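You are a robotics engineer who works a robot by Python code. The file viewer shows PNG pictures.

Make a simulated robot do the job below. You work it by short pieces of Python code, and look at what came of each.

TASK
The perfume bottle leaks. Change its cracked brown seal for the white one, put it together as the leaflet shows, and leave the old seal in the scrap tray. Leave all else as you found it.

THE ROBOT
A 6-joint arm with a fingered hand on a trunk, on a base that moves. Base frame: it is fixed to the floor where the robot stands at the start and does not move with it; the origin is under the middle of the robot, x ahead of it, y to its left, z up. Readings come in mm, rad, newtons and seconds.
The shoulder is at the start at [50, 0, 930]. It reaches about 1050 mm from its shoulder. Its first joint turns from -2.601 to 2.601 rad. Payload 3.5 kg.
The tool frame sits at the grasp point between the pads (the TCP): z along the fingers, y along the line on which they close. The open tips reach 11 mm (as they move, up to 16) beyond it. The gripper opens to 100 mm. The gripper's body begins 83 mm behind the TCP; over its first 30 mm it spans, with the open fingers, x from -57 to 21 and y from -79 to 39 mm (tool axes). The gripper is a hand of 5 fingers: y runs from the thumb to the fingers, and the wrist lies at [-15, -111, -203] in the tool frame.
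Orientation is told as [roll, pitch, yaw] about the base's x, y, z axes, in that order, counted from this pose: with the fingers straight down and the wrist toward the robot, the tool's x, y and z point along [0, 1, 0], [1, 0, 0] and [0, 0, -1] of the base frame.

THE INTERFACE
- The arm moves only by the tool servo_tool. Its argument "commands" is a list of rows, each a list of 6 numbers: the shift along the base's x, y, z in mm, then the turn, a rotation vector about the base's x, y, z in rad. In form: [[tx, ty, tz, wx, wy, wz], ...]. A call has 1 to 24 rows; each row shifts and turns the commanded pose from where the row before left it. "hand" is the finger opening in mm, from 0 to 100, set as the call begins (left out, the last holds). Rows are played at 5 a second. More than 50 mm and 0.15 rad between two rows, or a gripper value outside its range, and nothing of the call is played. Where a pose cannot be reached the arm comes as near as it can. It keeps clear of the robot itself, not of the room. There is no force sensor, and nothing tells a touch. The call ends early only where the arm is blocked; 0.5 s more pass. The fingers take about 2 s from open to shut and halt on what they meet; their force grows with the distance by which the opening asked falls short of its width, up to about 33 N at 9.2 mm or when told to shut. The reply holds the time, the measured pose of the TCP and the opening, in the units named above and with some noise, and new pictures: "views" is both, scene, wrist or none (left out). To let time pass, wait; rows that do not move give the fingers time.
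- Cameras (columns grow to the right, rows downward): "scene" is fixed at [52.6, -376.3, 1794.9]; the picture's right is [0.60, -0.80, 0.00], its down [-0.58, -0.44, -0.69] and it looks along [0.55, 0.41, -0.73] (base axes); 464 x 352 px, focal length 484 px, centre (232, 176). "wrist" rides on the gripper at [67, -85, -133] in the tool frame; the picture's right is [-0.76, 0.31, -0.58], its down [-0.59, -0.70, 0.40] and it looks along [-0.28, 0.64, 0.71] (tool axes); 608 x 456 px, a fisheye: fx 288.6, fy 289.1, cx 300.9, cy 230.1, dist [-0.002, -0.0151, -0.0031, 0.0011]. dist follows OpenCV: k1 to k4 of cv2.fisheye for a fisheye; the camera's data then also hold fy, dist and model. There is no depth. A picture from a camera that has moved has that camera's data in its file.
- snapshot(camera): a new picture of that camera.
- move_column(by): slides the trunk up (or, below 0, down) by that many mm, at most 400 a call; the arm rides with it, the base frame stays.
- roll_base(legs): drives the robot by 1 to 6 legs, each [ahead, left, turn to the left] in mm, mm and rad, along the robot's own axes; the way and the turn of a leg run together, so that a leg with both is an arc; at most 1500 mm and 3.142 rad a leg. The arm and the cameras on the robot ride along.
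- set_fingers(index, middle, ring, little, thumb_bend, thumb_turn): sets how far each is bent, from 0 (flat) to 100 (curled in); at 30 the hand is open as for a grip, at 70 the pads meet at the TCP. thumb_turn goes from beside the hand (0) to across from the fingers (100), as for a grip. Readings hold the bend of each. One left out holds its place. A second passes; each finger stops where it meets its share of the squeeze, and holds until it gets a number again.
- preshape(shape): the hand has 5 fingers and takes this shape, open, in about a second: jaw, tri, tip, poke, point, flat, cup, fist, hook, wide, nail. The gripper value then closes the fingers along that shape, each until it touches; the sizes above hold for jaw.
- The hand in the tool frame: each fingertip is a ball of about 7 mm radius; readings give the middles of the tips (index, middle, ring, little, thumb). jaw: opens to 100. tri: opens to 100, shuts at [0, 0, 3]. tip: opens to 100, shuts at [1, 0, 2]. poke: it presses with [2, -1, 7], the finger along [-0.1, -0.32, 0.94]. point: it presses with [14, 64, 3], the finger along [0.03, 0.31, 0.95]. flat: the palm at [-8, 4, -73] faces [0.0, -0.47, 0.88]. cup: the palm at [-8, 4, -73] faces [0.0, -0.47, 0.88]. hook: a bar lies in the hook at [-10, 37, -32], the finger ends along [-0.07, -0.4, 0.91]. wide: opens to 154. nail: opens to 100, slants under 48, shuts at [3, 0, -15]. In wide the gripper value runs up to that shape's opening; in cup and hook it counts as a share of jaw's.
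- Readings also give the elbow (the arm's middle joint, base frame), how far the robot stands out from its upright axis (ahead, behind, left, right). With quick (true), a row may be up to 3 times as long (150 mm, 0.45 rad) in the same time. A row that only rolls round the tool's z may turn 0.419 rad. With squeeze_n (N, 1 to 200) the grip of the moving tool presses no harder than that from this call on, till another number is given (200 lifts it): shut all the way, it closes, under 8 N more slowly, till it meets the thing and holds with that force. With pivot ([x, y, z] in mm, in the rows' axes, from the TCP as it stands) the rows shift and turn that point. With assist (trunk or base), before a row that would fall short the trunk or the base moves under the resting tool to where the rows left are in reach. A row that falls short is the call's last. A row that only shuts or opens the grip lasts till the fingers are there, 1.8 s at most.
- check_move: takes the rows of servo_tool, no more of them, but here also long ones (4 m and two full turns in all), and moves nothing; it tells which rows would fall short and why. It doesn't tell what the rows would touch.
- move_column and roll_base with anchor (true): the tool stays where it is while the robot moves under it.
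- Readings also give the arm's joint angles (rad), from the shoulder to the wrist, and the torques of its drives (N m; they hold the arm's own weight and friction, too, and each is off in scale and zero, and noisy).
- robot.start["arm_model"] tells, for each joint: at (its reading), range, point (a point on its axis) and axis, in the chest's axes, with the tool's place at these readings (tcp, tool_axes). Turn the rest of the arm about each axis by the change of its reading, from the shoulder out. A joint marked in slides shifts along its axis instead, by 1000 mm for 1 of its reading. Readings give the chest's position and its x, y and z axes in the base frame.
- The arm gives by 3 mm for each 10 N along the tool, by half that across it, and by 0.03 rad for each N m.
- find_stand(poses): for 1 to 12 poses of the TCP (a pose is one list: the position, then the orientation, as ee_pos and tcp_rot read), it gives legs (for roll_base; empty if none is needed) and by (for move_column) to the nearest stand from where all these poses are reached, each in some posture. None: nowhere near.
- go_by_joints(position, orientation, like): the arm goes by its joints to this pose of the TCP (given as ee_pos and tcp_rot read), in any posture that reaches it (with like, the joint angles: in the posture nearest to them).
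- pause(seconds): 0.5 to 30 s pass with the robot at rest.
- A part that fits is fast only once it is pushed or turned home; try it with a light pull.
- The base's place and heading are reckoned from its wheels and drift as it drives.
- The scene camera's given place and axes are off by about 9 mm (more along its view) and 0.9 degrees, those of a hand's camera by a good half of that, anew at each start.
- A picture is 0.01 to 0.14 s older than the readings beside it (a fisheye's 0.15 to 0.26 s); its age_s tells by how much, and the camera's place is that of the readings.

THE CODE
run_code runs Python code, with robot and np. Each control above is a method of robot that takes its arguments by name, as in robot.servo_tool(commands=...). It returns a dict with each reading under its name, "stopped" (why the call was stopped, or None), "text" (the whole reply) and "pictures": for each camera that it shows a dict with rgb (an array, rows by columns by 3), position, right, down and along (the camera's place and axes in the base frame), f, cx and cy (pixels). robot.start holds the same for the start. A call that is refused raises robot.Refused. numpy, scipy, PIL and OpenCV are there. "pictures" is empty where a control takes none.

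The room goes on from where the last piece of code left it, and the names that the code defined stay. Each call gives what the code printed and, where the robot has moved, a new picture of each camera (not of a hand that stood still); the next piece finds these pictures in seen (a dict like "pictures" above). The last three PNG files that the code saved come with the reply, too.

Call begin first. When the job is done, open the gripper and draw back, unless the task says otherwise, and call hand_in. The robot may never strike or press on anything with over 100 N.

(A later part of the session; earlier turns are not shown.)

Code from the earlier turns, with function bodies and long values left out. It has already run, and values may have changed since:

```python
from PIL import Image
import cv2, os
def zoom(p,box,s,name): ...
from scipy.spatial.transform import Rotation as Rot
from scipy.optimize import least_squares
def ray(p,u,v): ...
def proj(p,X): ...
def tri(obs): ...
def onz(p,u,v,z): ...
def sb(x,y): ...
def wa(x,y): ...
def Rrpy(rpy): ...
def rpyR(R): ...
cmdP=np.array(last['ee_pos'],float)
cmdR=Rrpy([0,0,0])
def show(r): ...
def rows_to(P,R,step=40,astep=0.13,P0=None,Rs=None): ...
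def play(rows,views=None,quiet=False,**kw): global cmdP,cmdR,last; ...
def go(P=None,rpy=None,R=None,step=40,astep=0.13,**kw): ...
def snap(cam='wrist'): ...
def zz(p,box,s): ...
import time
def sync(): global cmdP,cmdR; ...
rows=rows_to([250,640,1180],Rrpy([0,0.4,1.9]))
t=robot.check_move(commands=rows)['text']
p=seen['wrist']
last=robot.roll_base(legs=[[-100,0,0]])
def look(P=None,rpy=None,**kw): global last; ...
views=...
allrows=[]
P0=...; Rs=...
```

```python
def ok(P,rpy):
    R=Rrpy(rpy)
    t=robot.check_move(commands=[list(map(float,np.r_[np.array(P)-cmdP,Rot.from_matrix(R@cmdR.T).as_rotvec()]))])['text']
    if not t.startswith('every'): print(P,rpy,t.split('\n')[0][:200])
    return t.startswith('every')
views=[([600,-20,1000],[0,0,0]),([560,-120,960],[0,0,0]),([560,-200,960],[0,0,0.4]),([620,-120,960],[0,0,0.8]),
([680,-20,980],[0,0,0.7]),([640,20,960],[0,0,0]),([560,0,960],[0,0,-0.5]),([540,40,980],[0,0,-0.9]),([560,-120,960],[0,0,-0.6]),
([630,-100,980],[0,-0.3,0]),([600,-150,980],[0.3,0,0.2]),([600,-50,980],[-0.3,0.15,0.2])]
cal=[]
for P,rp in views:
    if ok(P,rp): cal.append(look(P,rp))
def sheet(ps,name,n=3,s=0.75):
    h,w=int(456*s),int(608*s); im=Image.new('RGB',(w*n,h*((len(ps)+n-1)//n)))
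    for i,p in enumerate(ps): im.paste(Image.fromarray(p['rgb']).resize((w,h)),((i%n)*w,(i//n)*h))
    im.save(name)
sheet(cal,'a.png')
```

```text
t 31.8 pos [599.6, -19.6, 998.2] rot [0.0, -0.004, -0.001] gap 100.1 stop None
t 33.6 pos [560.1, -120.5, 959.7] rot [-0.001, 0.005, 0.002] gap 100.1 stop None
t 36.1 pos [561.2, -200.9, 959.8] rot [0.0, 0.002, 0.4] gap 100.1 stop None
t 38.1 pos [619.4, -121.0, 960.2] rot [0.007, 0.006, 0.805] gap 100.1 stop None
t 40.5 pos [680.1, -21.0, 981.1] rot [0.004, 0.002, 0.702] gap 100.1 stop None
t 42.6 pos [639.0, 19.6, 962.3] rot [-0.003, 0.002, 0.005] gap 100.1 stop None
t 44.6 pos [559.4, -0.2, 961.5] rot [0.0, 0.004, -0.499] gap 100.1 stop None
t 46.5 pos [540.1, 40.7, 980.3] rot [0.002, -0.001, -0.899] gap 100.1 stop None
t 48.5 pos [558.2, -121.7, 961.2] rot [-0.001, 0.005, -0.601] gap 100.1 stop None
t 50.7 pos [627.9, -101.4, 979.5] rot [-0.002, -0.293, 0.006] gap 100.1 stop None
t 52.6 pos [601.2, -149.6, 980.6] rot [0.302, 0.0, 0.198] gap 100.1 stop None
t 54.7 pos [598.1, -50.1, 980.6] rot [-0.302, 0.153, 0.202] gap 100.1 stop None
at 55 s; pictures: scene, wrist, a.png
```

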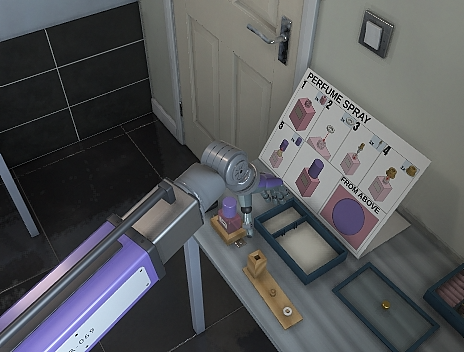

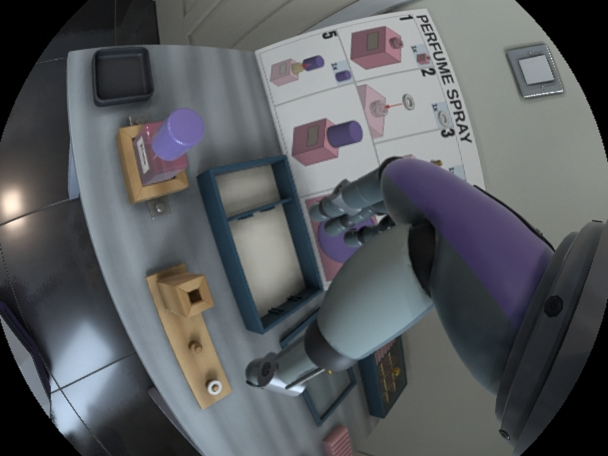

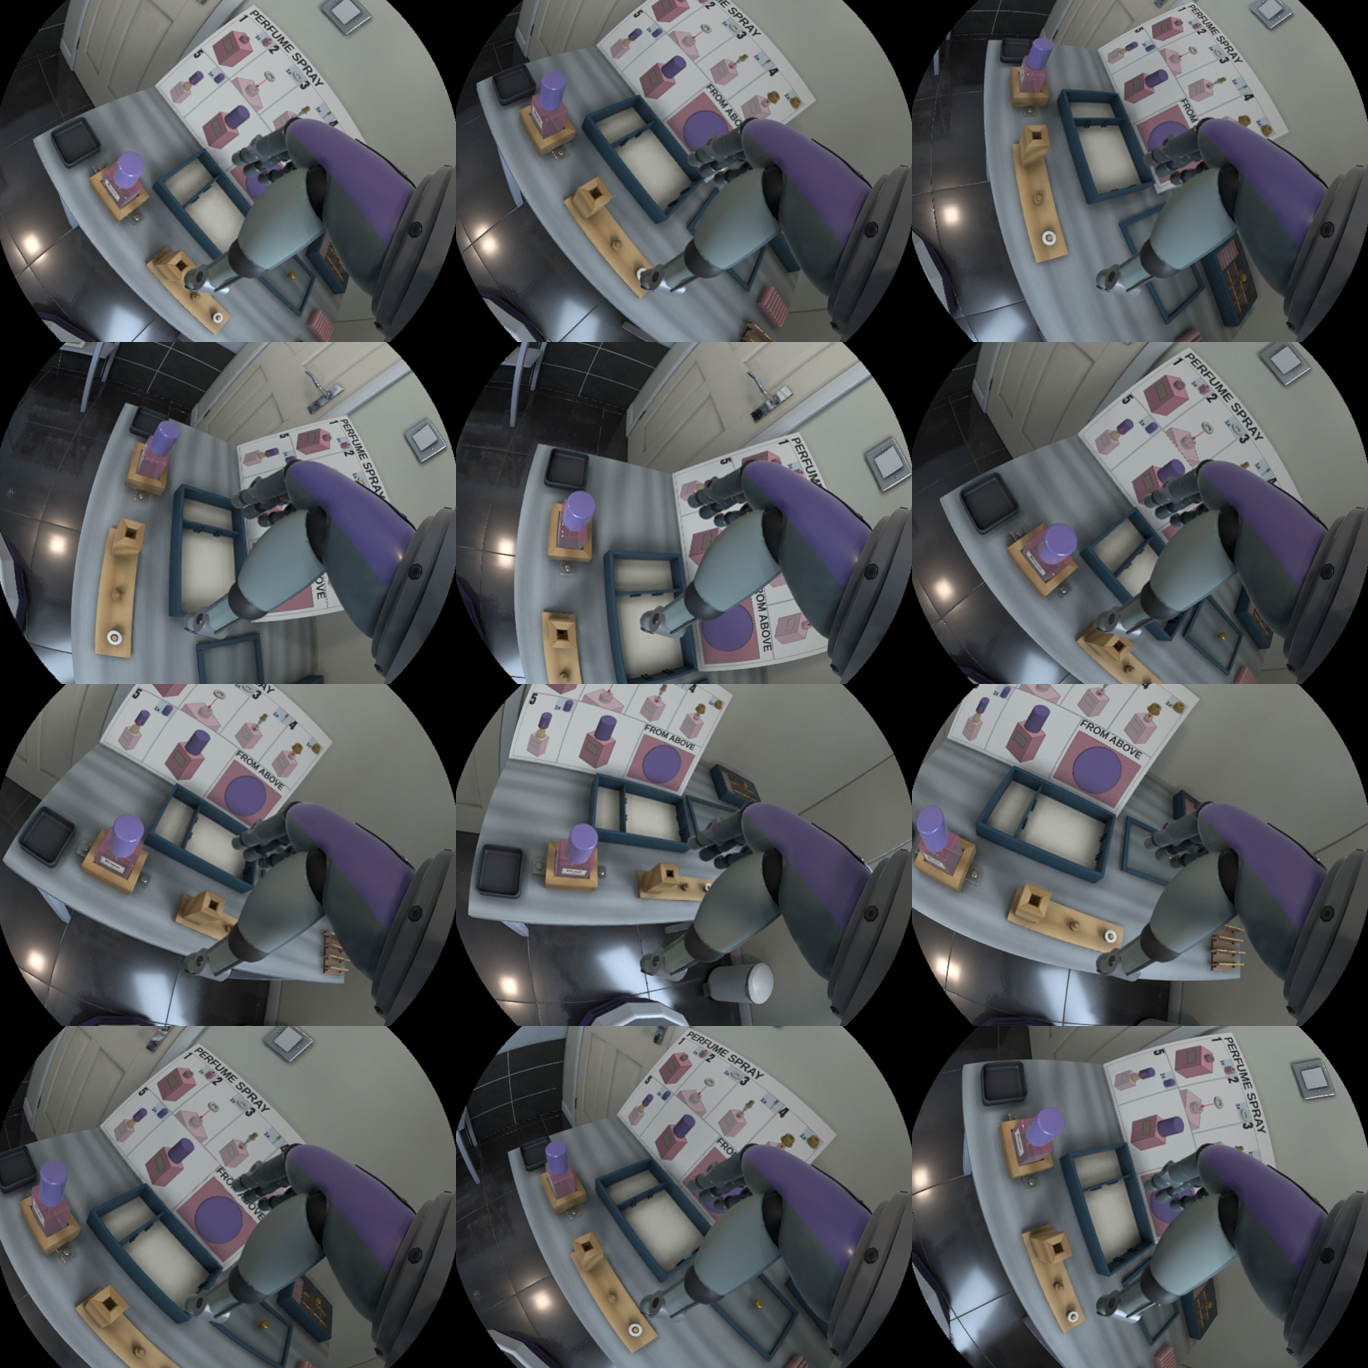

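```python
stack=np.array([cv2.cvtColor(p['rgb'],cv2.COLOR_RGB2GRAY) for p in cal]).astype(float)
mask=np.ones((456,608),np.uint8)*255
cv2.fillPoly(mask,[np.array([(240,365),(300,325),(320,285),(335,250),(303,222),(303,200),(345,172),(380,155),(410,150),(480,180),(555,235),(608,210),(608,456),(490,456),(490,400),(432,320),(355,372),(305,400),(245,395)])],0)
yy,xx=np.mgrid[:456,:608]; mask[np.hypot(xx-301,yy-230)>295]=0
def camR(p): return np.array([p['right'],p['down'],p['along']],float).T
# check the nominal mount
for p in cal[:12:3]:
    Rt=Rrpy(p['tcp_rot']); print(Rt.T@(p['position']-np.array(p['ee_pos'])), np.round(Rt.T@camR(p),3).ravel().tolist())
sift=cv2.SIFT_create(contrastThreshold=0.012,edgeThreshold=8)
def feats(p):
    g=cv2.resize(cv2.cvtColor(p['rgb'],cv2.COLOR_RGB2GRAY),None,fx=2,fy=2,interpolation=cv2.INTER_CUBIC)
    k,d=sift.detectAndCompute(g,cv2.resize(mask,None,fx=2,fy=2,interpolation=cv2.INTER_NEAREST))
    pts=np.array([x.pt for x in k]); sz=np.array([x.size for x in k]); m=sz<24
    d=np.sqrt(d/d.sum(1,keepdims=True))
    return ((pts[m]-0.25+0.5)/2-0.5),d[m].astype(np.float32)
F=[feats(p) for p in cal]; print([len(f[0]) for f in F])
RAY=[np.array([ray(p,*uv)[1] for uv in f[0]]) for p,f in zip(cal,F)]
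par={}
def find(a):
    while par.setdefault(a,a)!=a: a=par[a]
    return a
bf=cv2.BFMatcher(); nm=0
for i in range(len(cal)):
    for j in range(i+1,len(cal)):
        b=cal[j]['position']-cal[i]['position']
        for m,n in bf.knnMatch(F[i][1],F[j][1],k=2):
            if m.distance<0.72*n.distance:
                d1,d2=RAY[i][m.queryIdx],RAY[j][m.trainIdx]; nn=np.cross(b,d1); nn/=np.linalg.norm(nn)
                if abs(nn@d2)<0.03:
                    par[find((i,m.queryIdx))]=find((j,m.trainIdx)); nm+=1
tr={}
for a in list(par): tr.setdefault(find(a),[]).append(a)
tracks=[]
for t in tr.values():
    if len(t)>=3 and len({a[0] for a in t})==len(t):
        X,e=tri([(cal[i],*F[i][0][k]) for i,k in t])
        D=np.linalg.norm(X-cal[t[0][0]]['position'])
        if e.max()<0.025*D and X[2]>750 and D<900: tracks.append((X,[(i,F[i][0][k]) for i,k in t]))
print(nm,len(tracks),sum(len(t[1]) for t in tracks), sum(t[0][0]<760 for t in tracks))
```

```text
[  67.22  -84.04 -132.84] [-0.756, -0.59, -0.282, 0.31, -0.703, 0.64, -0.576, 0.396, 0.715]
[  67.69  -83.17 -134.33] [-0.755, -0.59, -0.286, 0.306, -0.703, 0.642, -0.58, 0.397, 0.711]
[  68.49  -83.41 -132.17] [-0.757, -0.589, -0.284, 0.306, -0.703, 0.642, -0.578, 0.398, 0.712]
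[  67.55  -83.53 -132.82] [-0.758, -0.588, -0.284, 0.305, -0.704, 0.641, -0.577, 0.399, 0.713]
[1825, 1579, 1822, 1945, 1870, 1548, 1571, 1627, 1669, 1530, 1963, 1506]
11928 822 3953 157
at 55 s; pictures: none, as the robot has not moved
```

```python
from scipy.sparse import lil_matrix
Kc=cal[0]
def projc(c):
    r=np.hypot(c[...,0],c[...,1]); th=np.arctan2(r,c[...,2]); k=Kc['dist']
    td=th*(1+k[0]*th**2+k[1]*th**4+k[2]*th**6+k[3]*th**8)
    return np.stack([Kc['cx']+Kc['f']*td*c[...,0]/r,Kc['cy']+Kc['fy']*td*c[...,1]/r],-1)
def orth(R):
    u,s,v=np.linalg.svd(R); return u@v
def BA(cal,tracks,sp=0.5,sr=0.002,nit=60):
    N=len(cal); ci=np.array([i for t in tracks for i,_ in t[1]]); pi=np.array([n for n,t in enumerate(tracks) for _ in t[1]]); uv=np.array([u for t in tracks for _,u in t[1]])
    Rn=np.array([orth(camR(p)) for p in cal]); Pn=np.array([p['position'] for p in cal],float)
    def poses(x):
        d=x[6:6+6*N].reshape(N,6)
        P=Pn+Rn@x[:3]+d[:,:3]; R=Rot.from_rotvec(d[:,3:]/300).as_matrix()@Rn@Rot.from_rotvec(x[3:6]/300).as_matrix()
        return P,R,d
    def res(x):
        P,R,d=poses(x); X=x[6+6*N:].reshape(-1,3)
        c=np.einsum('nji,nj->ni',R[ci],X[pi]-P[ci])
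        return np.r_[((projc(c)-uv)/0.4).ravel(),(d[:,:3]/sp).ravel(),(d[:,3:]/300/sr).ravel()]
    x0=np.r_[np.zeros(6+6*N),np.array([t[0] for t in tracks]).ravel()]
    M=len(ci); A=lil_matrix((2*M+6*N,len(x0)),dtype=int)
    for m in range(M):
        A[2*m:2*m+2,:6]=1; A[2*m:2*m+2,6+6*ci[m]:12+6*ci[m]]=1; A[2*m:2*m+2,6+6*N+3*pi[m]:9+6*N+3*pi[m]]=1
    for i in range(N):
        for k in range(3): A[2*M+3*i+k,6+6*i+k]=1; A[2*M+3*N+3*i+k,9+6*i+k]=1
    from scipy.optimize._numdiff import approx_derivative, group_columns
    from scipy.sparse import diags, identity
    from scipy.sparse.linalg import spsolve
    A=A.tocsr(); g=group_columns(A); x=x0
    for it in range(12):
        r=res(x); J=approx_derivative(res,x,sparsity=(A,g),method='2-point',abs_step=1e-4)
        e=np.linalg.norm(r[:2*M].reshape(-1,2),axis=1); w=np.r_[np.repeat(1/(1+(e/(1.5 if it>2 else 10))**2),2),np.ones(6*N)]
        H=(J.T@diags(w)@J+1e-6*identity(len(x))).tocsc(); x=x-spsolve(H,J.T@(w*r))
    r=res(x); e=np.linalg.norm(r[:2*M].reshape(-1,2),axis=1)*0.4
    sd=[np.sqrt(spsolve(H,np.eye(len(x))[k])[k]) for k in range(6)]
    return x,poses(x),np.median(e),np.array(sd)
t0=time.time()
x,(Pb,Rb,db),me,sd=BA(cal,tracks)
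print(time.time()-t0,'mount',x[:3],x[3:6]/300*1000,'mrad; med err',me,'sd',sd)
print(np.c_[db[:,:3],db[:,3:]/0.3])
for p,P,R in zip(cal,Pb,Rb):
    Rt=Rrpy(p['tcp_rot']); print(Rt.T@(P-np.array(p['ee_pos'])), 1000*Rot.from_matrix(Rt.T@R@(Rrpy(cal[0]['tcp_rot']).T@Rb[0]).T).as_rotvec())
```

```text
4.623376846313477 mount [1.08 2.57 1.51] [-6.73 -4.19 -1.97] mrad; med err 0.15144738282066095 sd [0.66 0.55 0.93 0.44 0.42 0.53]
[[ 0.19 -0.27  0.27  0.52 -1.84 -0.19]
 [ 0.83  0.21 -0.03 -0.63  1.14  0.76]
 [ 0.25  0.23 -0.28 -0.19 -1.21  1.6 ]
 [ 0.25 -0.75 -1.26 -0.54  2.11 -0.22]
 [-0.25  0.18  0.33  0.69  0.42 -1.24]
 [ 0.47  0.05 -0.16 -0.54 -0.01 -1.54]
 [-0.32 -0.44 -0.31 -0.79  0.26 -0.2 ]
 [-0.15  0.38  0.16 -1.82 -0.47 -1.06]
 [-0.07 -0.15 -0.    2.56  0.86  1.14]
 [-0.58  0.28  0.54 -0.78  0.84 -0.18]
 [-0.59  0.28  0.75 -0.1  -0.65  1.06]
 [-0.04  0.02 -0.02  0.49 -0.82 -0.09]]
[  64.19  -84.35 -131.64] [0. 0. 0.]
[  63.98  -85.02 -132.84] [-1.97  0.92  0.73]
[  64.5   -85.3  -130.98] [-2.14  0.43 -0.63]
[  64.22  -84.04 -131.61] [-0.16 -2.85  2.21]
[  63.4   -85.07 -131.03] [-1.68 -0.48  1.94]
[  63.62  -84.56 -130.1 ] [-1.97  0.58  1.75]
[  65.18  -83.99 -130.38] [-1.63 -1.93  2.31]
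[  65.64  -85.18 -130.94] [-1.31 -1.06  2.11]
[  66.    -84.5  -131.38] [-0.4  -0.26 -1.17]
[  65.06  -84.45 -132.03] [-0.53 -0.6   3.36]
[  62.68  -86.35 -131.22] [-1.74  0.23 -0.45]
[  65.01  -83.43 -130.44] [0.61 0.12 3.52]
at 55 s; pictures: none, as the robot has not moved
```

```python
mount=x[:6].copy()
go([600,0,1020],[0,0,0])
Z=[[0,0,0,0,0,0]]
hs={}; pics=[]
for shp in ['tri','tip','nail']:
    last=robot.preshape(shape=shp)
    for g in [60,45,35,25,15,8,0]:
        play(Z,hand=g,quiet=True)
        hs[shp,g]=np.array(last['fingertips']); print(shp,g,last['finger_gap'],last['fingertips'],last['bend'])
        if g in (35,15): pics.append(snap())
sheet(pics,'a.png',n=2,s=1)
```

```text
t 55.9 pos [598.6, 0.3, 1021.0] rot [0.004, 0.003, 0.003] gap 100.1 stop None
tri 60 60.2 [[8.9, 37.0, 3.9], [-8.3, 37.2, 3.6], [-23.8, -17.0, -41.1], [-32.8, -16.1, -49.2], [-0.2, -37.6, 2.3]] [46.0, 46.0, 94.0, 96.0, 47.0, 100.0]
tri 45 47.5 [[9.2, 30.6, 3.9], [-8.7, 29.3, 3.9], [-23.8, -17.0, -41.1], [-33.5, -16.4, -48.7], [0.3, -30.9, 2.8]] [50.0, 52.0, 94.0, 96.0, 52.0, 100.0]
tri 35 34.6 [[8.5, 25.1, 4.5], [-9.0, 24.8, 4.1], [-23.8, -17.0, -41.1], [-32.2, -15.6, -49.2], [0.2, -26.2, 3.5]] [55.0, 56.0, 94.0, 96.0, 55.0, 100.0]
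tri 25 24.9 [[9.7, 20.2, 4.4], [-8.9, 20.0, 4.1], [-23.8, -17.0, -41.1], [-32.2, -15.6, -49.2], [-0.3, -20.3, 3.2]] [60.0, 60.0, 94.0, 96.0, 60.0, 100.0]
tri 15 13.8 [[9.1, 15.6, 4.9], [-8.3, 13.1, 4.1], [-23.8, -17.0, -41.1], [-33.2, -16.1, -49.5], [0.4, -14.2, 3.1]] [63.0, 64.0, 93.0, 96.0, 65.0, 100.0]
tri 8 6.9 [[9.2, 12.0, 2.6], [-8.9, 11.8, 3.6], [-23.0, -17.5, -41.7], [-33.0, -15.6, -49.4], [-0.2, -12.4, 3.0]] [66.0, 67.0, 94.0, 97.0, 67.0, 100.0]
tri 0 0.0 [[9.7, 4.8, 1.8], [-8.7, 3.6, 5.8], [-23.0, -15.6, -40.9], [-34.1, -15.3, -48.8], [0.0, -5.8, 3.0]] [71.0, 70.0, 94.0, 96.0, 70.0, 100.0]
tip 60 61.1 [[-0.4, 35.8, 4.5], [-9.0, -11.6, -31.9], [-22.6, -15.9, -40.3], [-33.1, -16.3, -49.8], [-0.8, -38.5, 2.6]] [46.0, 91.0, 94.0, 96.0, 44.0, 100.0]
tip 45 43.7 [[0.1, 29.5, 3.9], [-9.2, -10.7, -32.4], [-23.1, -16.8, -40.3], [-33.1, -16.3, -49.8], [0.5, -30.8, 2.4]] [51.0, 91.0, 94.0, 96.0, 52.0, 100.0]
tip 35 36.2 [[-0.8, 23.3, 3.4], [-9.2, -10.7, -32.4], [-23.1, -16.0, -40.9], [-34.5, -15.3, -49.9], [-0.1, -25.1, 1.9]] [56.0, 91.0, 94.0, 96.0, 56.0, 100.0]
tip 25 26.6 [[0.9, 18.2, 3.6], [-9.2, -12.5, -32.7], [-23.8, -17.1, -41.2], [-32.6, -15.4, -49.2], [0.7, -20.3, 2.6]] [61.0, 91.0, 94.0, 96.0, 60.0, 100.0]
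tip 15 14.4 [[1.1, 14.9, 2.7], [-8.6, -11.0, -31.4], [-22.4, -16.0, -41.4], [-32.6, -15.4, -49.2], [-0.3, -13.6, 2.9]] [63.0, 91.0, 94.0, 96.0, 64.0, 100.0]
tip 8 13.9 [[1.1, 14.9, 2.7], [-9.8, -12.7, -32.3], [-24.3, -16.5, -41.2], [-33.0, -15.3, -49.2], [0.0, -11.3, 1.4]] [63.0, 91.0, 93.0, 96.0, 66.0, 100.0]
tip 0 3.2 [[1.5, 12.0, 2.7], [-9.2, -11.5, -32.0], [-24.3, -16.5, -41.2], [-33.0, -15.3, -49.2], [1.5, -7.0, 3.8]] [67.0, 91.0, 93.0, 96.0, 70.0, 100.0]
nail 60 60.3 [[0.1, 37.1, -5.2], [-9.1, -11.9, -32.1], [-24.3, -16.5, -41.2], [-33.0, -15.3, -49.2], [-0.2, -38.0, -6.5]] [50.0, 91.0, 93.0, 96.0, 37.0, 100.0]
nail 45 44.5 [[1.6, 29.2, -13.3], [-9.1, -11.9, -32.1], [-24.3, -16.5, -41.2], [-33.0, -16.4, -48.5], [1.0, -29.2, -12.9]] [62.0, 91.0, 94.0, 96.0, 43.0, 100.0]
nail 35 35.2 [[2.2, 24.7, -12.9], [-9.4, -11.8, -32.4], [-24.3, -16.5, -41.2], [-33.0, -16.4, -48.5], [2.6, -24.9, -15.4]] [67.0, 91.0, 94.0, 96.0, 46.0, 100.0]
nail 25 26.1 [[2.7, 19.3, -13.9], [-8.9, -12.3, -31.3], [-23.9, -16.5, -40.8], [-33.8, -16.0, -49.3], [2.9, -21.4, -14.8]] [72.0, 91.0, 94.0, 96.0, 48.0, 100.0]
nail 15 14.9 [[2.7, 13.6, -14.9], [-8.9, -12.3, -31.3], [-23.7, -15.6, -41.7], [-32.7, -16.2, -47.6], [1.3, -15.7, -13.6]] [74.0, 91.0, 94.0, 96.0, 48.0, 100.0]
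nail 8 8.4 [[3.8, 10.9, -15.7], [-8.9, -11.4, -33.0], [-23.8, -17.4, -41.1], [-32.6, -15.4, -49.7], [2.8, -12.2, -15.6]] [76.0, 91.0, 94.0, 96.0, 48.0, 100.0]
nail 0 0.1 [[5.4, 6.0, -16.2], [-8.8, -10.7, -32.9], [-23.8, -17.4, -41.1], [-32.6, -15.4, -49.7], [2.2, -6.4, -14.2]] [78.0, 91.0, 94.0, 96.0, 55.0, 100.0]
at 85 s; pictures: scene, wrist, a.png
```

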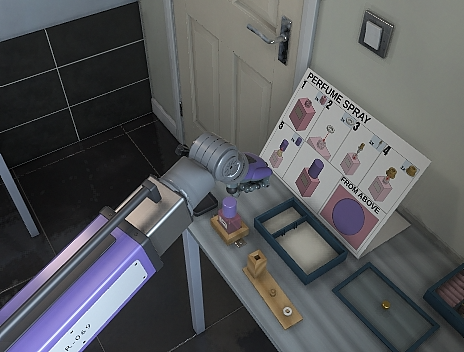

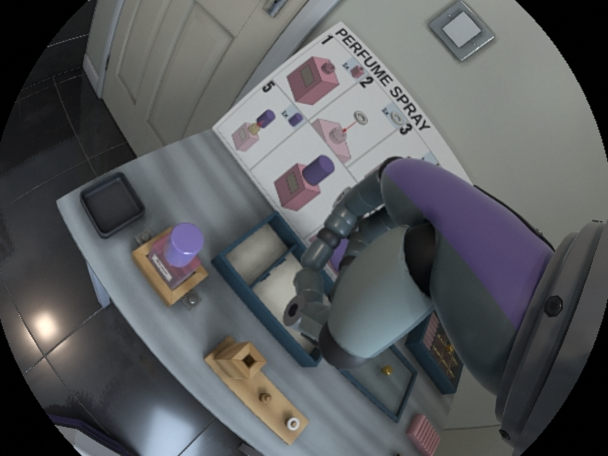

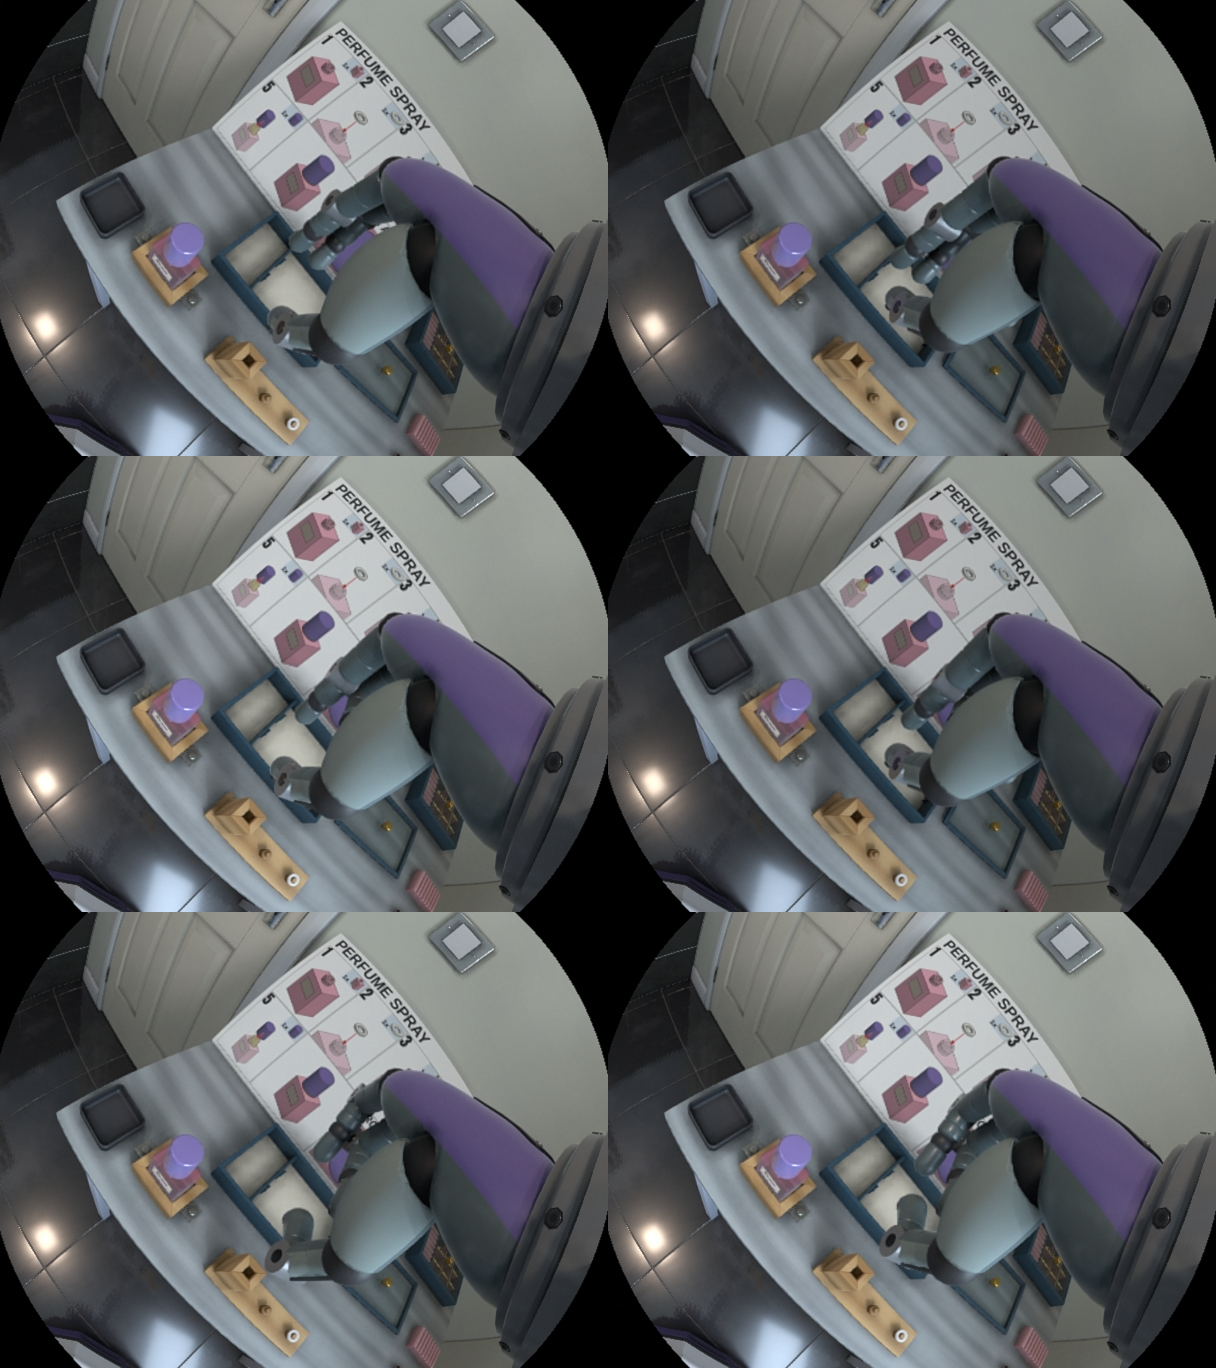

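```python
last=robot.preshape(shape='tri'); play(Z,hand=100,quiet=True)
views=[([660,60,935],[0,0,0]),([620,40,935],[0,0,-0.4]),([600,100,935],[0,0,-0.9]),([690,40,935],[0,0,0.6]),([640,-40,935],[0,0,0.5]),([620,-70,900],[0,0,0.2]),
([560,-170,900],[0,0,0.0]),([550,-190,865],[0,0,0.0]),([600,-190,870],[0,0,0.6]),([530,-190,870],[0,0,-0.5]),([530,-190,920],[0,0,-0.5]),([540,-60,920],[0,0,-0.6])]
cal2=[]
for P,rp in views:
    if ok(P,rp): cal2.append(look(P,rp))
sheet(cal2,'a.png')
```

```text
t 88.2 pos [659.2, 60.3, 934.3] rot [0.001, 0.006, 0.004] gap 98.3 stop None
t 90.1 pos [620.8, 40.9, 935.9] rot [0.001, -0.003, -0.392] gap 98.3 stop None
t 92.1 pos [599.8, 100.5, 934.9] rot [-0.002, 0.0, -0.895] gap 98.3 stop None
t 95.6 pos [691.0, 39.5, 937.3] rot [-0.001, 0.003, 0.604] gap 98.3 stop None
t 97.3 pos [637.9, -40.2, 934.9] rot [-0.001, 0.001, 0.503] gap 98.3 stop None
t 99.0 pos [618.2, -71.3, 898.8] rot [0.001, -0.004, 0.201] gap 98.3 stop None
t 100.8 pos [556.4, -169.5, 900.7] rot [0.001, 0.001, 0.005] gap 98.3 stop None
t 102.9 pos [548.7, -191.3, 865.6] rot [0.001, 0.001, 0.005] gap 98.3 stop None
t 105.2 pos [600.2, -192.2, 871.9] rot [-0.002, 0.0, 0.604] gap 98.3 stop None
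t 108.0 pos [529.9, -191.3, 868.6] rot [0.002, -0.002, -0.498] gap 98.3 stop None
t 109.7 pos [530.2, -190.0, 921.3] rot [0.002, -0.002, -0.498] gap 98.3 stop None
t 111.7 pos [539.5, -57.6, 920.3] rot [0.0, 0.002, -0.597] gap 98.3 stop None
at 112 s; pictures: scene, wrist, a.png
```

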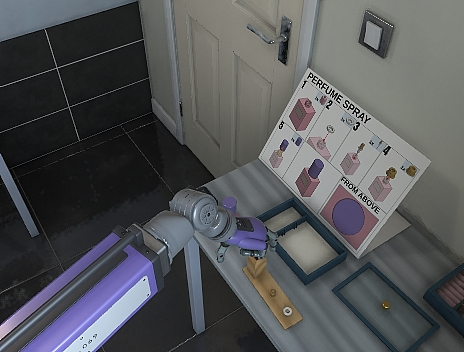

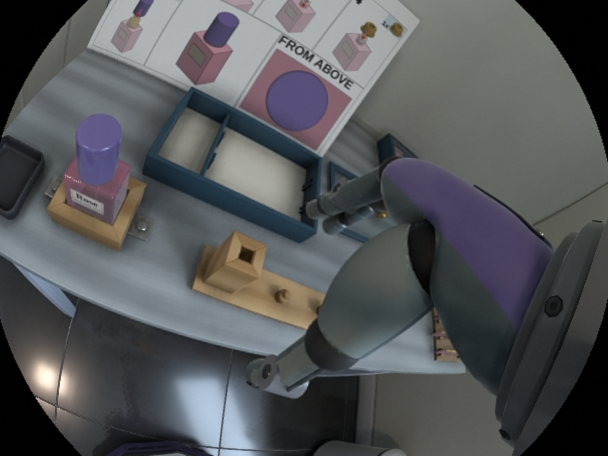

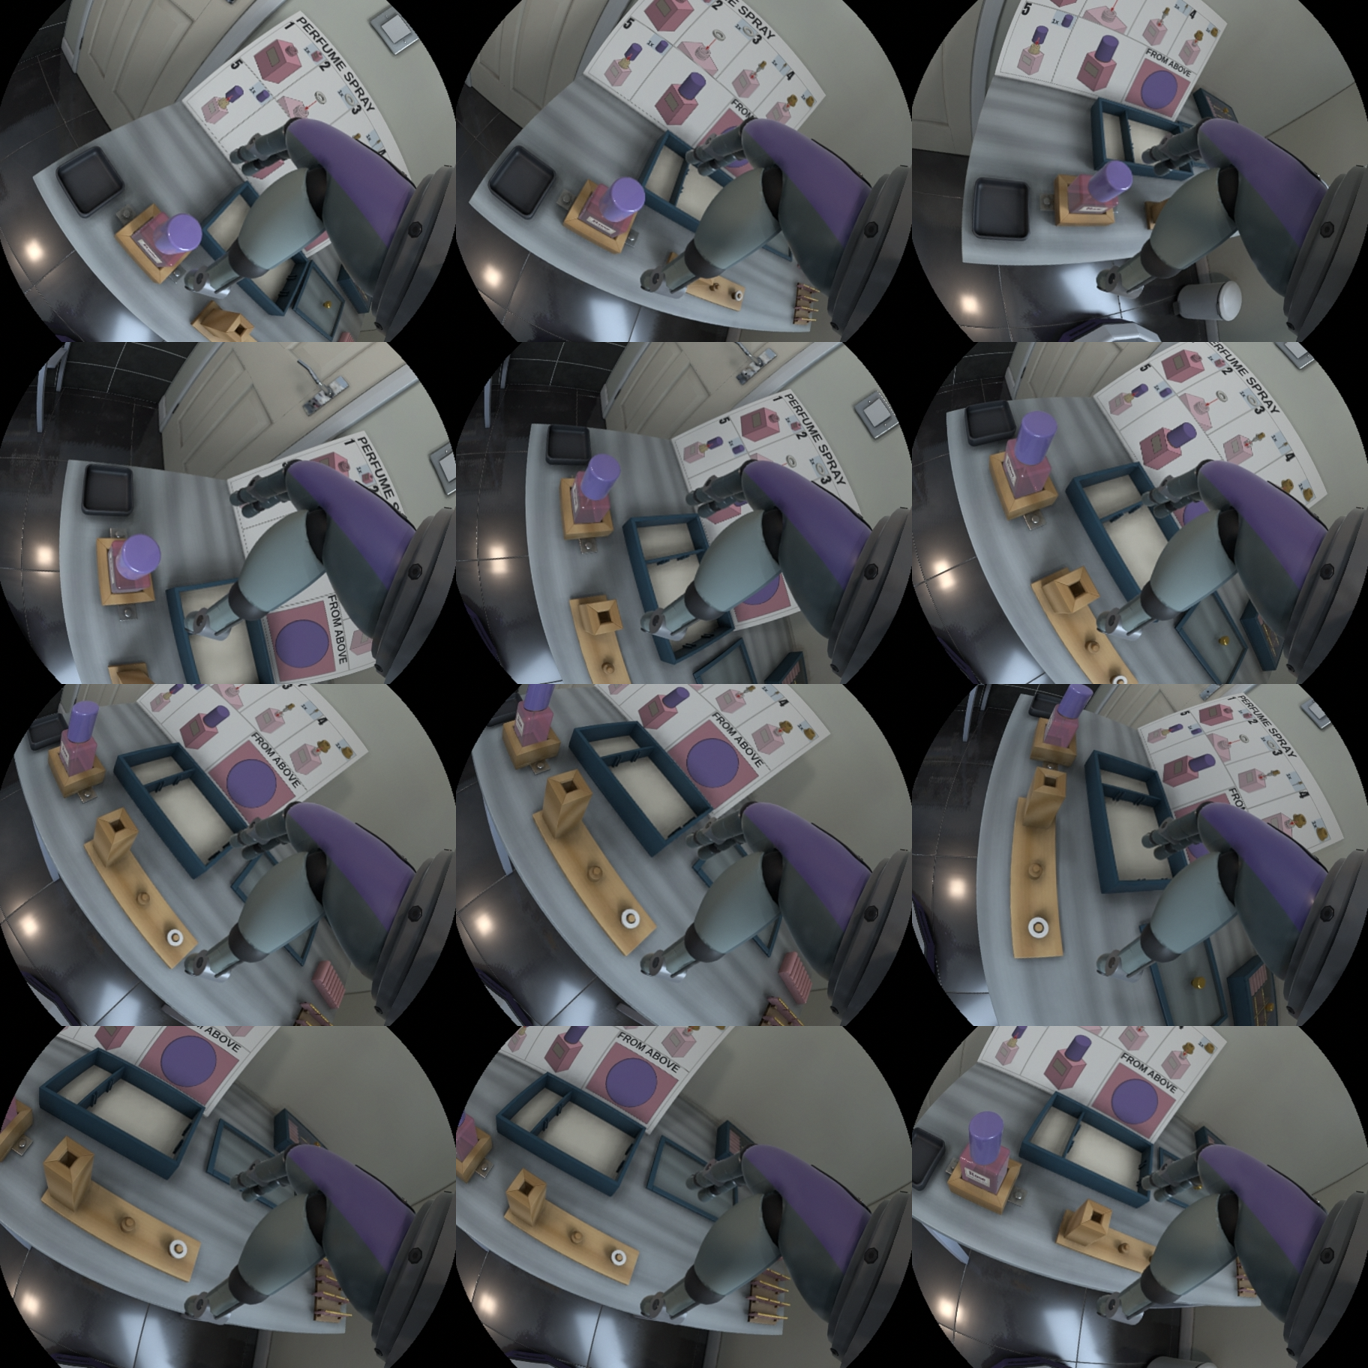

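```python
allc=cal+cal2
# nominal mount in the tool frame
Tn=np.mean([Rrpy(p['tcp_rot']).T@(p['position']-np.array(p['ee_pos'])) for p in allc],0)
Rn0=Rot.from_matrix([Rrpy(p['tcp_rot']).T@orth(camR(p)) for p in allc]).mean().as_matrix()
print(Tn, np.std([Rrpy(p['tcp_rot']).T@(p['position']-np.array(p['ee_pos'])) for p in allc],0))
def setpose(p,P,R):
    q=dict(p); q['position']=np.array(P); q['right'],q['down'],q['along']=R.T; return q
def avgprior(p):
    Rt=Rrpy(p['tcp_rot']); P2=np.array(p['ee_pos'])+Rt@Tn
    R=Rot.from_matrix([orth(camR(p)),Rt@Rn0]).mean().as_matrix()
    return setpose(p,(p['position']+P2)/2,R)
def corrected(p):
    q=avgprior(p); R=camR(q)
    return setpose(q,q['position']+R@mount[:3],R@Rot.from_rotvec(mount[3:6]/300).as_matrix())
def build(ps):
    global par
    for p in ps:
        if 'F' not in p: p['F']=feats(p)
    cs=[corrected(p) for p in ps]; F=[p['F'] for p in ps]
    RAY=[np.array([ray(p,*uv)[1] for uv in f[0]]) for p,f in zip(cs,F)]
    par={}; mem={}
    ms=[]
    for i in range(len(ps)):
        for j in range(i+1,len(ps)):
            b=cs[j]['position']-cs[i]['position']
            for m,n in bf.knnMatch(F[i][1],F[j][1],k=2):
                if m.distance<0.75*n.distance:
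                    d1,d2=RAY[i][m.queryIdx],RAY[j][m.trainIdx]; nn=np.cross(b,d1); nn/=np.linalg.norm(nn)
                    if abs(nn@d2)<0.012: ms.append((m.distance,(i,m.queryIdx),(j,m.trainIdx)))
    ms.sort()
    for _,a,b in ms:
        ra,rb=find(a),find(b)
        if ra==rb: continue
        A=mem.get(ra,{ra[0]}); B=mem.get(rb,{rb[0]})
        if A&B: continue
        par[ra]=rb; mem[rb]=A|B
    tr={}
    for a in list(par): tr.setdefault(find(a),[]).append(a)
    T=[];DS=[]
    for t in tr.values():
        while len(t)>=3:
            X,e=tri([(cs[i],*F[i][0][k]) for i,k in t]); D=np.array([np.linalg.norm(X-cs[i]['position']) for i,k in t])
            if (e/D).max()<0.009: break
            t.pop(int(np.argmax(e/D)))
        if len(t)>=3 and X[2]>750 and 100<D.min() and D.max()<1000 and np.ptp([cs[i]['position'] for i,k in t],axis=0).max()>40:
            T.append((X,[(i,F[i][0][k]) for i,k in t])); DS.append(np.array([F[i][1][k] for i,k in t]))
    return T,DS
t0=time.time()
tracks,DS=build(allc); print(len(tracks),sum(len(t[1]) for t in tracks),sum(t[0][0]<760 for t in tracks))
x,(Pb,Rb,db),me,sd=BA([avgprior(p) for p in allc],tracks,sp=0.5,sr=0.0012)
print(time.time()-t0,'mount',x[:3],x[3:6]/300*1000,'mrad; med err',me,'sd',sd)
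print(np.std(np.c_[db[:,:3],db[:,3:]/0.3],0))
mount=x[:6].copy(); MX=x[6+6*len(allc):].reshape(-1,3)
C=[setpose(p,P,R) for p,P,R in zip(allc,Pb,Rb)]
Tc=Tn+Rn0@mount[:3]; Rc=Rn0@Rot.from_rotvec(mount[3:6]/300).as_matrix(); print(Tc)
```

```text
[  67.41  -84.39 -132.88] [0.94 0.9  0.85]
1983 12487 491
104.96395087242126 mount [1.8  2.27 0.68] [-5.78 -4.93 -4.66] mrad; med err 0.19488550575661207 sd [0.6  0.45 0.75 0.22 0.2  0.26]
[0.27 0.38 0.5  0.73 0.52 0.74]
[  64.52  -84.99 -132.53]
at 112 s; pictures: none, as the robot has not moved
```

```python
from PIL import ImageDraw
from scipy.spatial import cKDTree
from scipy.ndimage import map_coordinates, gaussian_filter
def loc(p,verbose=True):
    if 'F' not in p: p['F']=feats(p)
    q=corrected(p); P0=q['position']; Rr=camR(q); pts,des=p['F']; tree=cKDTree(pts)
    def pose(x): return P0+x[:3],Rot.from_rotvec(x[3:]/300).as_matrix()@Rr
    x=np.zeros(6)
    for rad in (5,1.8):
        P,R=pose(x); uv=projc((MX-P)@R); I=[];U=[]
        for n,l in enumerate(tree.query_ball_point(uv,rad)):
            if l:
                d=np.linalg.norm(des[l][:,None]-DS[n][None],axis=2).min(1); k=np.argmin(d)
                if d[k]<0.36: I.append(n); U.append(pts[l[k]])
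        X=MX[I]; U=np.array(U)
        def res(x):
            P,R=pose(x); return np.r_[((projc((X-P)@R)-U)/0.35).ravel(),x[:3]/0.6,x[3:]/300/0.0015]
        s=least_squares(res,x,loss='cauchy',f_scale=1.5); x=s.x
    P,R=pose(x); q=setpose(p,P,R)
    q['R']=R@Rc.T; q['P']=P-q['R']@Tc
    cov=np.linalg.inv(s.jac.T@s.jac)
    if verbose: print('loc n',len(I),'d',x[:3],'TCP',q['P'],'rpy(mrad)',np.round(rpyR(q['R'])*1000,1),'sd',np.sqrt(np.diag(cov))[:3])
    return q
def vcam(p,X,half,size):
    X=np.array(X,float); a=X-p['position']; D=np.linalg.norm(a); a/=D
    r=np.cross(a,[0,0,1.]); r/=np.linalg.norm(r); d=np.cross(a,r)
    return dict(position=p['position'],right=r,down=d,along=a,f=size/2/half*D,cx=size/2-0.5,cy=size/2-0.5)
def vview(p,X,half=30,size=500,curves=(),gain=1.0):
    v=vcam(p,X,half,size); yy,xx=np.mgrid[:size,:size]
    d=((xx-v['cx'])/v['f'])[...,None]*v['right']+((yy-v['cy'])/v['f'])[...,None]*v['down']+v['along']
    uv=proj(p,p['position']+100*d).astype(np.float32)
    im=cv2.remap(p['rgb'],uv[...,0],uv[...,1],cv2.INTER_CUBIC)
    if gain!=1: im=(255*(im/255.)**(1/gain)).astype(np.uint8)
    im=np.ascontiguousarray(im)
    for i,c in enumerate(curves):
        w=proj(v,c); col=[(0,255,0),(255,0,0),(0,200,255),(255,255,0)][i%4]
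        for a in w: cv2.circle(im,(int(round(a[0])),int(round(a[1]))),1,col,-1)
    v['rgb']=im; return v
def circ(c,r,n=36,R=np.eye(3)):
    a=np.linspace(0,2*np.pi,n,endpoint=False); return np.array(c,float)+np.c_[r*np.cos(a),r*np.sin(a),0*a]@R.T
def vs(ps,X,half=30,size=400,curves=(),name='a.png',n=3,gain=1.0):
    V=[vview(p,X,half,size,curves,gain) for p in ps]; n=min(n,len(V))
    im=Image.new('RGB',(size*n,size*((len(V)+n-1)//n)))
    for i,v in enumerate(V): im.paste(Image.fromarray(v['rgb']),((i%n)*size,(i//n)*size))
    im.save(name)
    def pick(x,y): return (V[int(y//size)*n+int(x//size)],x%size,y%size)
    return pick
def edgefit(ps,c,r,win=1.5,arc=None,fixr=False,fixz=False,it=3,verbose=True):
    # arc: (lo,hi) degrees from the direction facing the camera
    x=np.r_[c,r].astype(float)
    ims=[gaussian_filter(p['rgb'].astype(float),(0.5,0.5,0)) for p in ps]
    for k in range(it):
        obs=[]
        for p,im in zip(ps,ims):
            f=p['position']-x[:3]; a0=np.arctan2(f[1],f[0]); da=np.arange(-180,180,6.)
            if arc: da=da[(np.abs(da)>=arc[0])&(np.abs(da)<=arc[1])]
            s=np.linspace(-win,win,31)
            for a in a0+np.radians(da):
                e=np.array([np.cos(a),np.sin(a),0]); uv=proj(p,x[:3]+(x[3]+s)[:,None]*e)
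                v=np.stack([map_coordinates(im[...,ch],[uv[:,1],uv[:,0]],order=1) for ch in range(3)],1)
                g=np.linalg.norm(np.gradient(gaussian_filter(v,(2.5,0),mode='nearest'),axis=0),axis=1); j=np.argmax(g)
                if 2<j<28 and g[j]>0.4: obs.append(ray(p,*uv[j]))
        O=np.array([o[0] for o in obs]);D=np.array([o[1] for o in obs])
        def res(y):
            X=O+D*((y[2]-O[:,2])/D[:,2])[:,None]
            return np.r_[np.hypot(X[:,0]-y[0],X[:,1]-y[1])-y[3],(y[3]-r)*100*fixr,(y[2]-c[2])*100*fixz]
        s_=least_squares(res,x,loss='cauchy',f_scale=0.25); x=s_.x
    if verbose: print('circle',x,'n',len(O),'mad',np.median(np.abs(s_.fun)).round(3))
    return x
sel=[C[i] for i in (12,13,14,15,16,17,23,5,6)]
cap=edgefit(sel,[648,73,890],16,win=3.5); cap=edgefit(sel,cap[:3],cap[3])
pk=vs(sel,[648,73,860],half=55,curves=[circ(cap[:3],cap[3])])
```

```text
circle [642.93  68.64 892.84  16.99] n 540 mad 0.279
circle [642.9   68.63 892.96  16.93] n 540 mad 0.307
at 112 s; pictures: a.png
```

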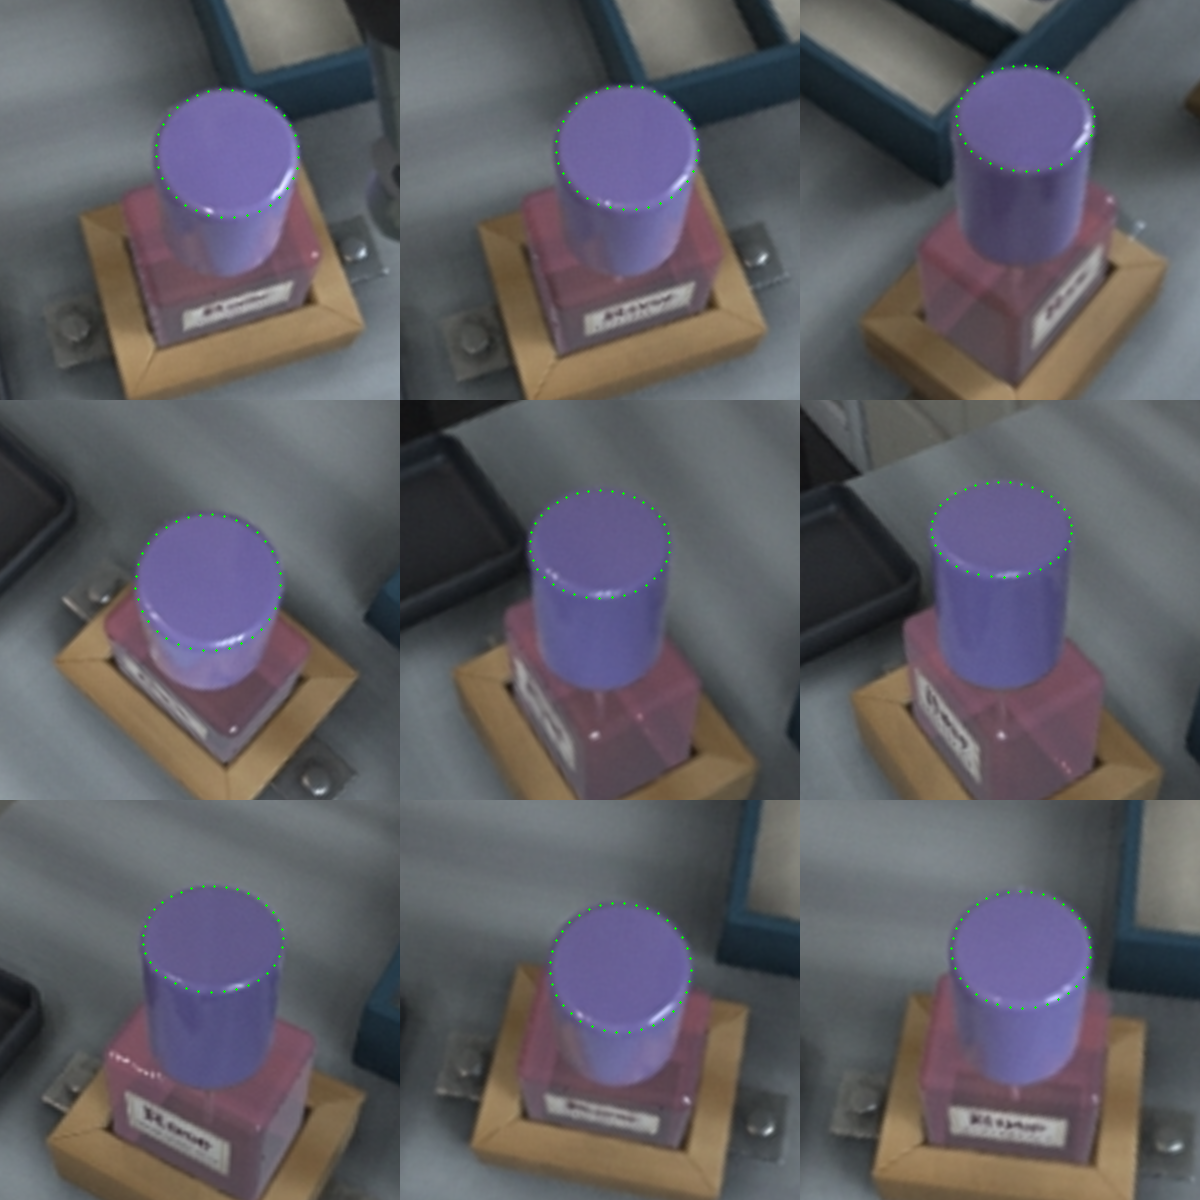

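```python
print('holder top corner R',tri([pk(363,325),pk(767,325),pk(1168,262),pk(228,768),pk(315,1199)][:4]))
print('screw R',tri([pk(353,251),pk(757,255),pk(315,777),pk(760,1121),pk(1168,1137)]))
print('screw L',tri([pk(73,328),pk(477,338),pk(463,1061),pk(862,1101)]))
print('bottle corner',tri([pk(315,255),pk(715,245),pk(232,729),pk(594,736),pk(1001,735),pk(686,1100),pk(1095,1100)]))
for z in (848,850,852): 
    e=edgefit(sel,[642.9,68.6,z],17,arc=(0,70),fixr=True,win=2)
sel2=[C[i] for i in (18,19,20,21,22,17,3,8,2)]
seal=edgefit(sel2,[535,-182,802],10,win=3.5); seal=edgefit(sel2,seal[:3],seal[3])
pk2=vs(sel2,seal[:3],half=20,curves=[circ(seal[:3],seal[3])],name='a.png')
pk3=vs(sel2,[557,-116,802],half=20,name='b.png')
pk4=vs(sel2,[580,-54,840],half=45,name='c.png')
```

```text
holder top corner R (array([602.95,  47.44, 820.17]), array([ 4.3 ,  4.45,  4.32, 11.13]))
screw R (array([626.14,  20.33, 788.01]), array([1.16, 1.19, 1.26, 0.23, 0.54]))
screw L (array([657.23, 118.64, 791.57]), array([0.58, 0.97, 1.04, 0.98]))
bottle corner (array([620.93,  51.5 , 845.57]), array([1.02, 1.63, 0.43, 0.31, 0.11, 0.21, 0.91]))
circle [643.01  69.11 850.65  17.  ] n 206 mad 0.251
circle [643.01  69.11 850.65  17.  ] n 206 mad 0.258
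circle [643.01  69.11 850.63  17.  ] n 206 mad 0.256
circle [ 535.22 -181.23  799.92    9.66] n 514 mad 0.004
circle [ 535.21 -181.21  799.96    9.66] n 514 mad 0.102
at 112 s; pictures: a.png, b.png, c.png
```

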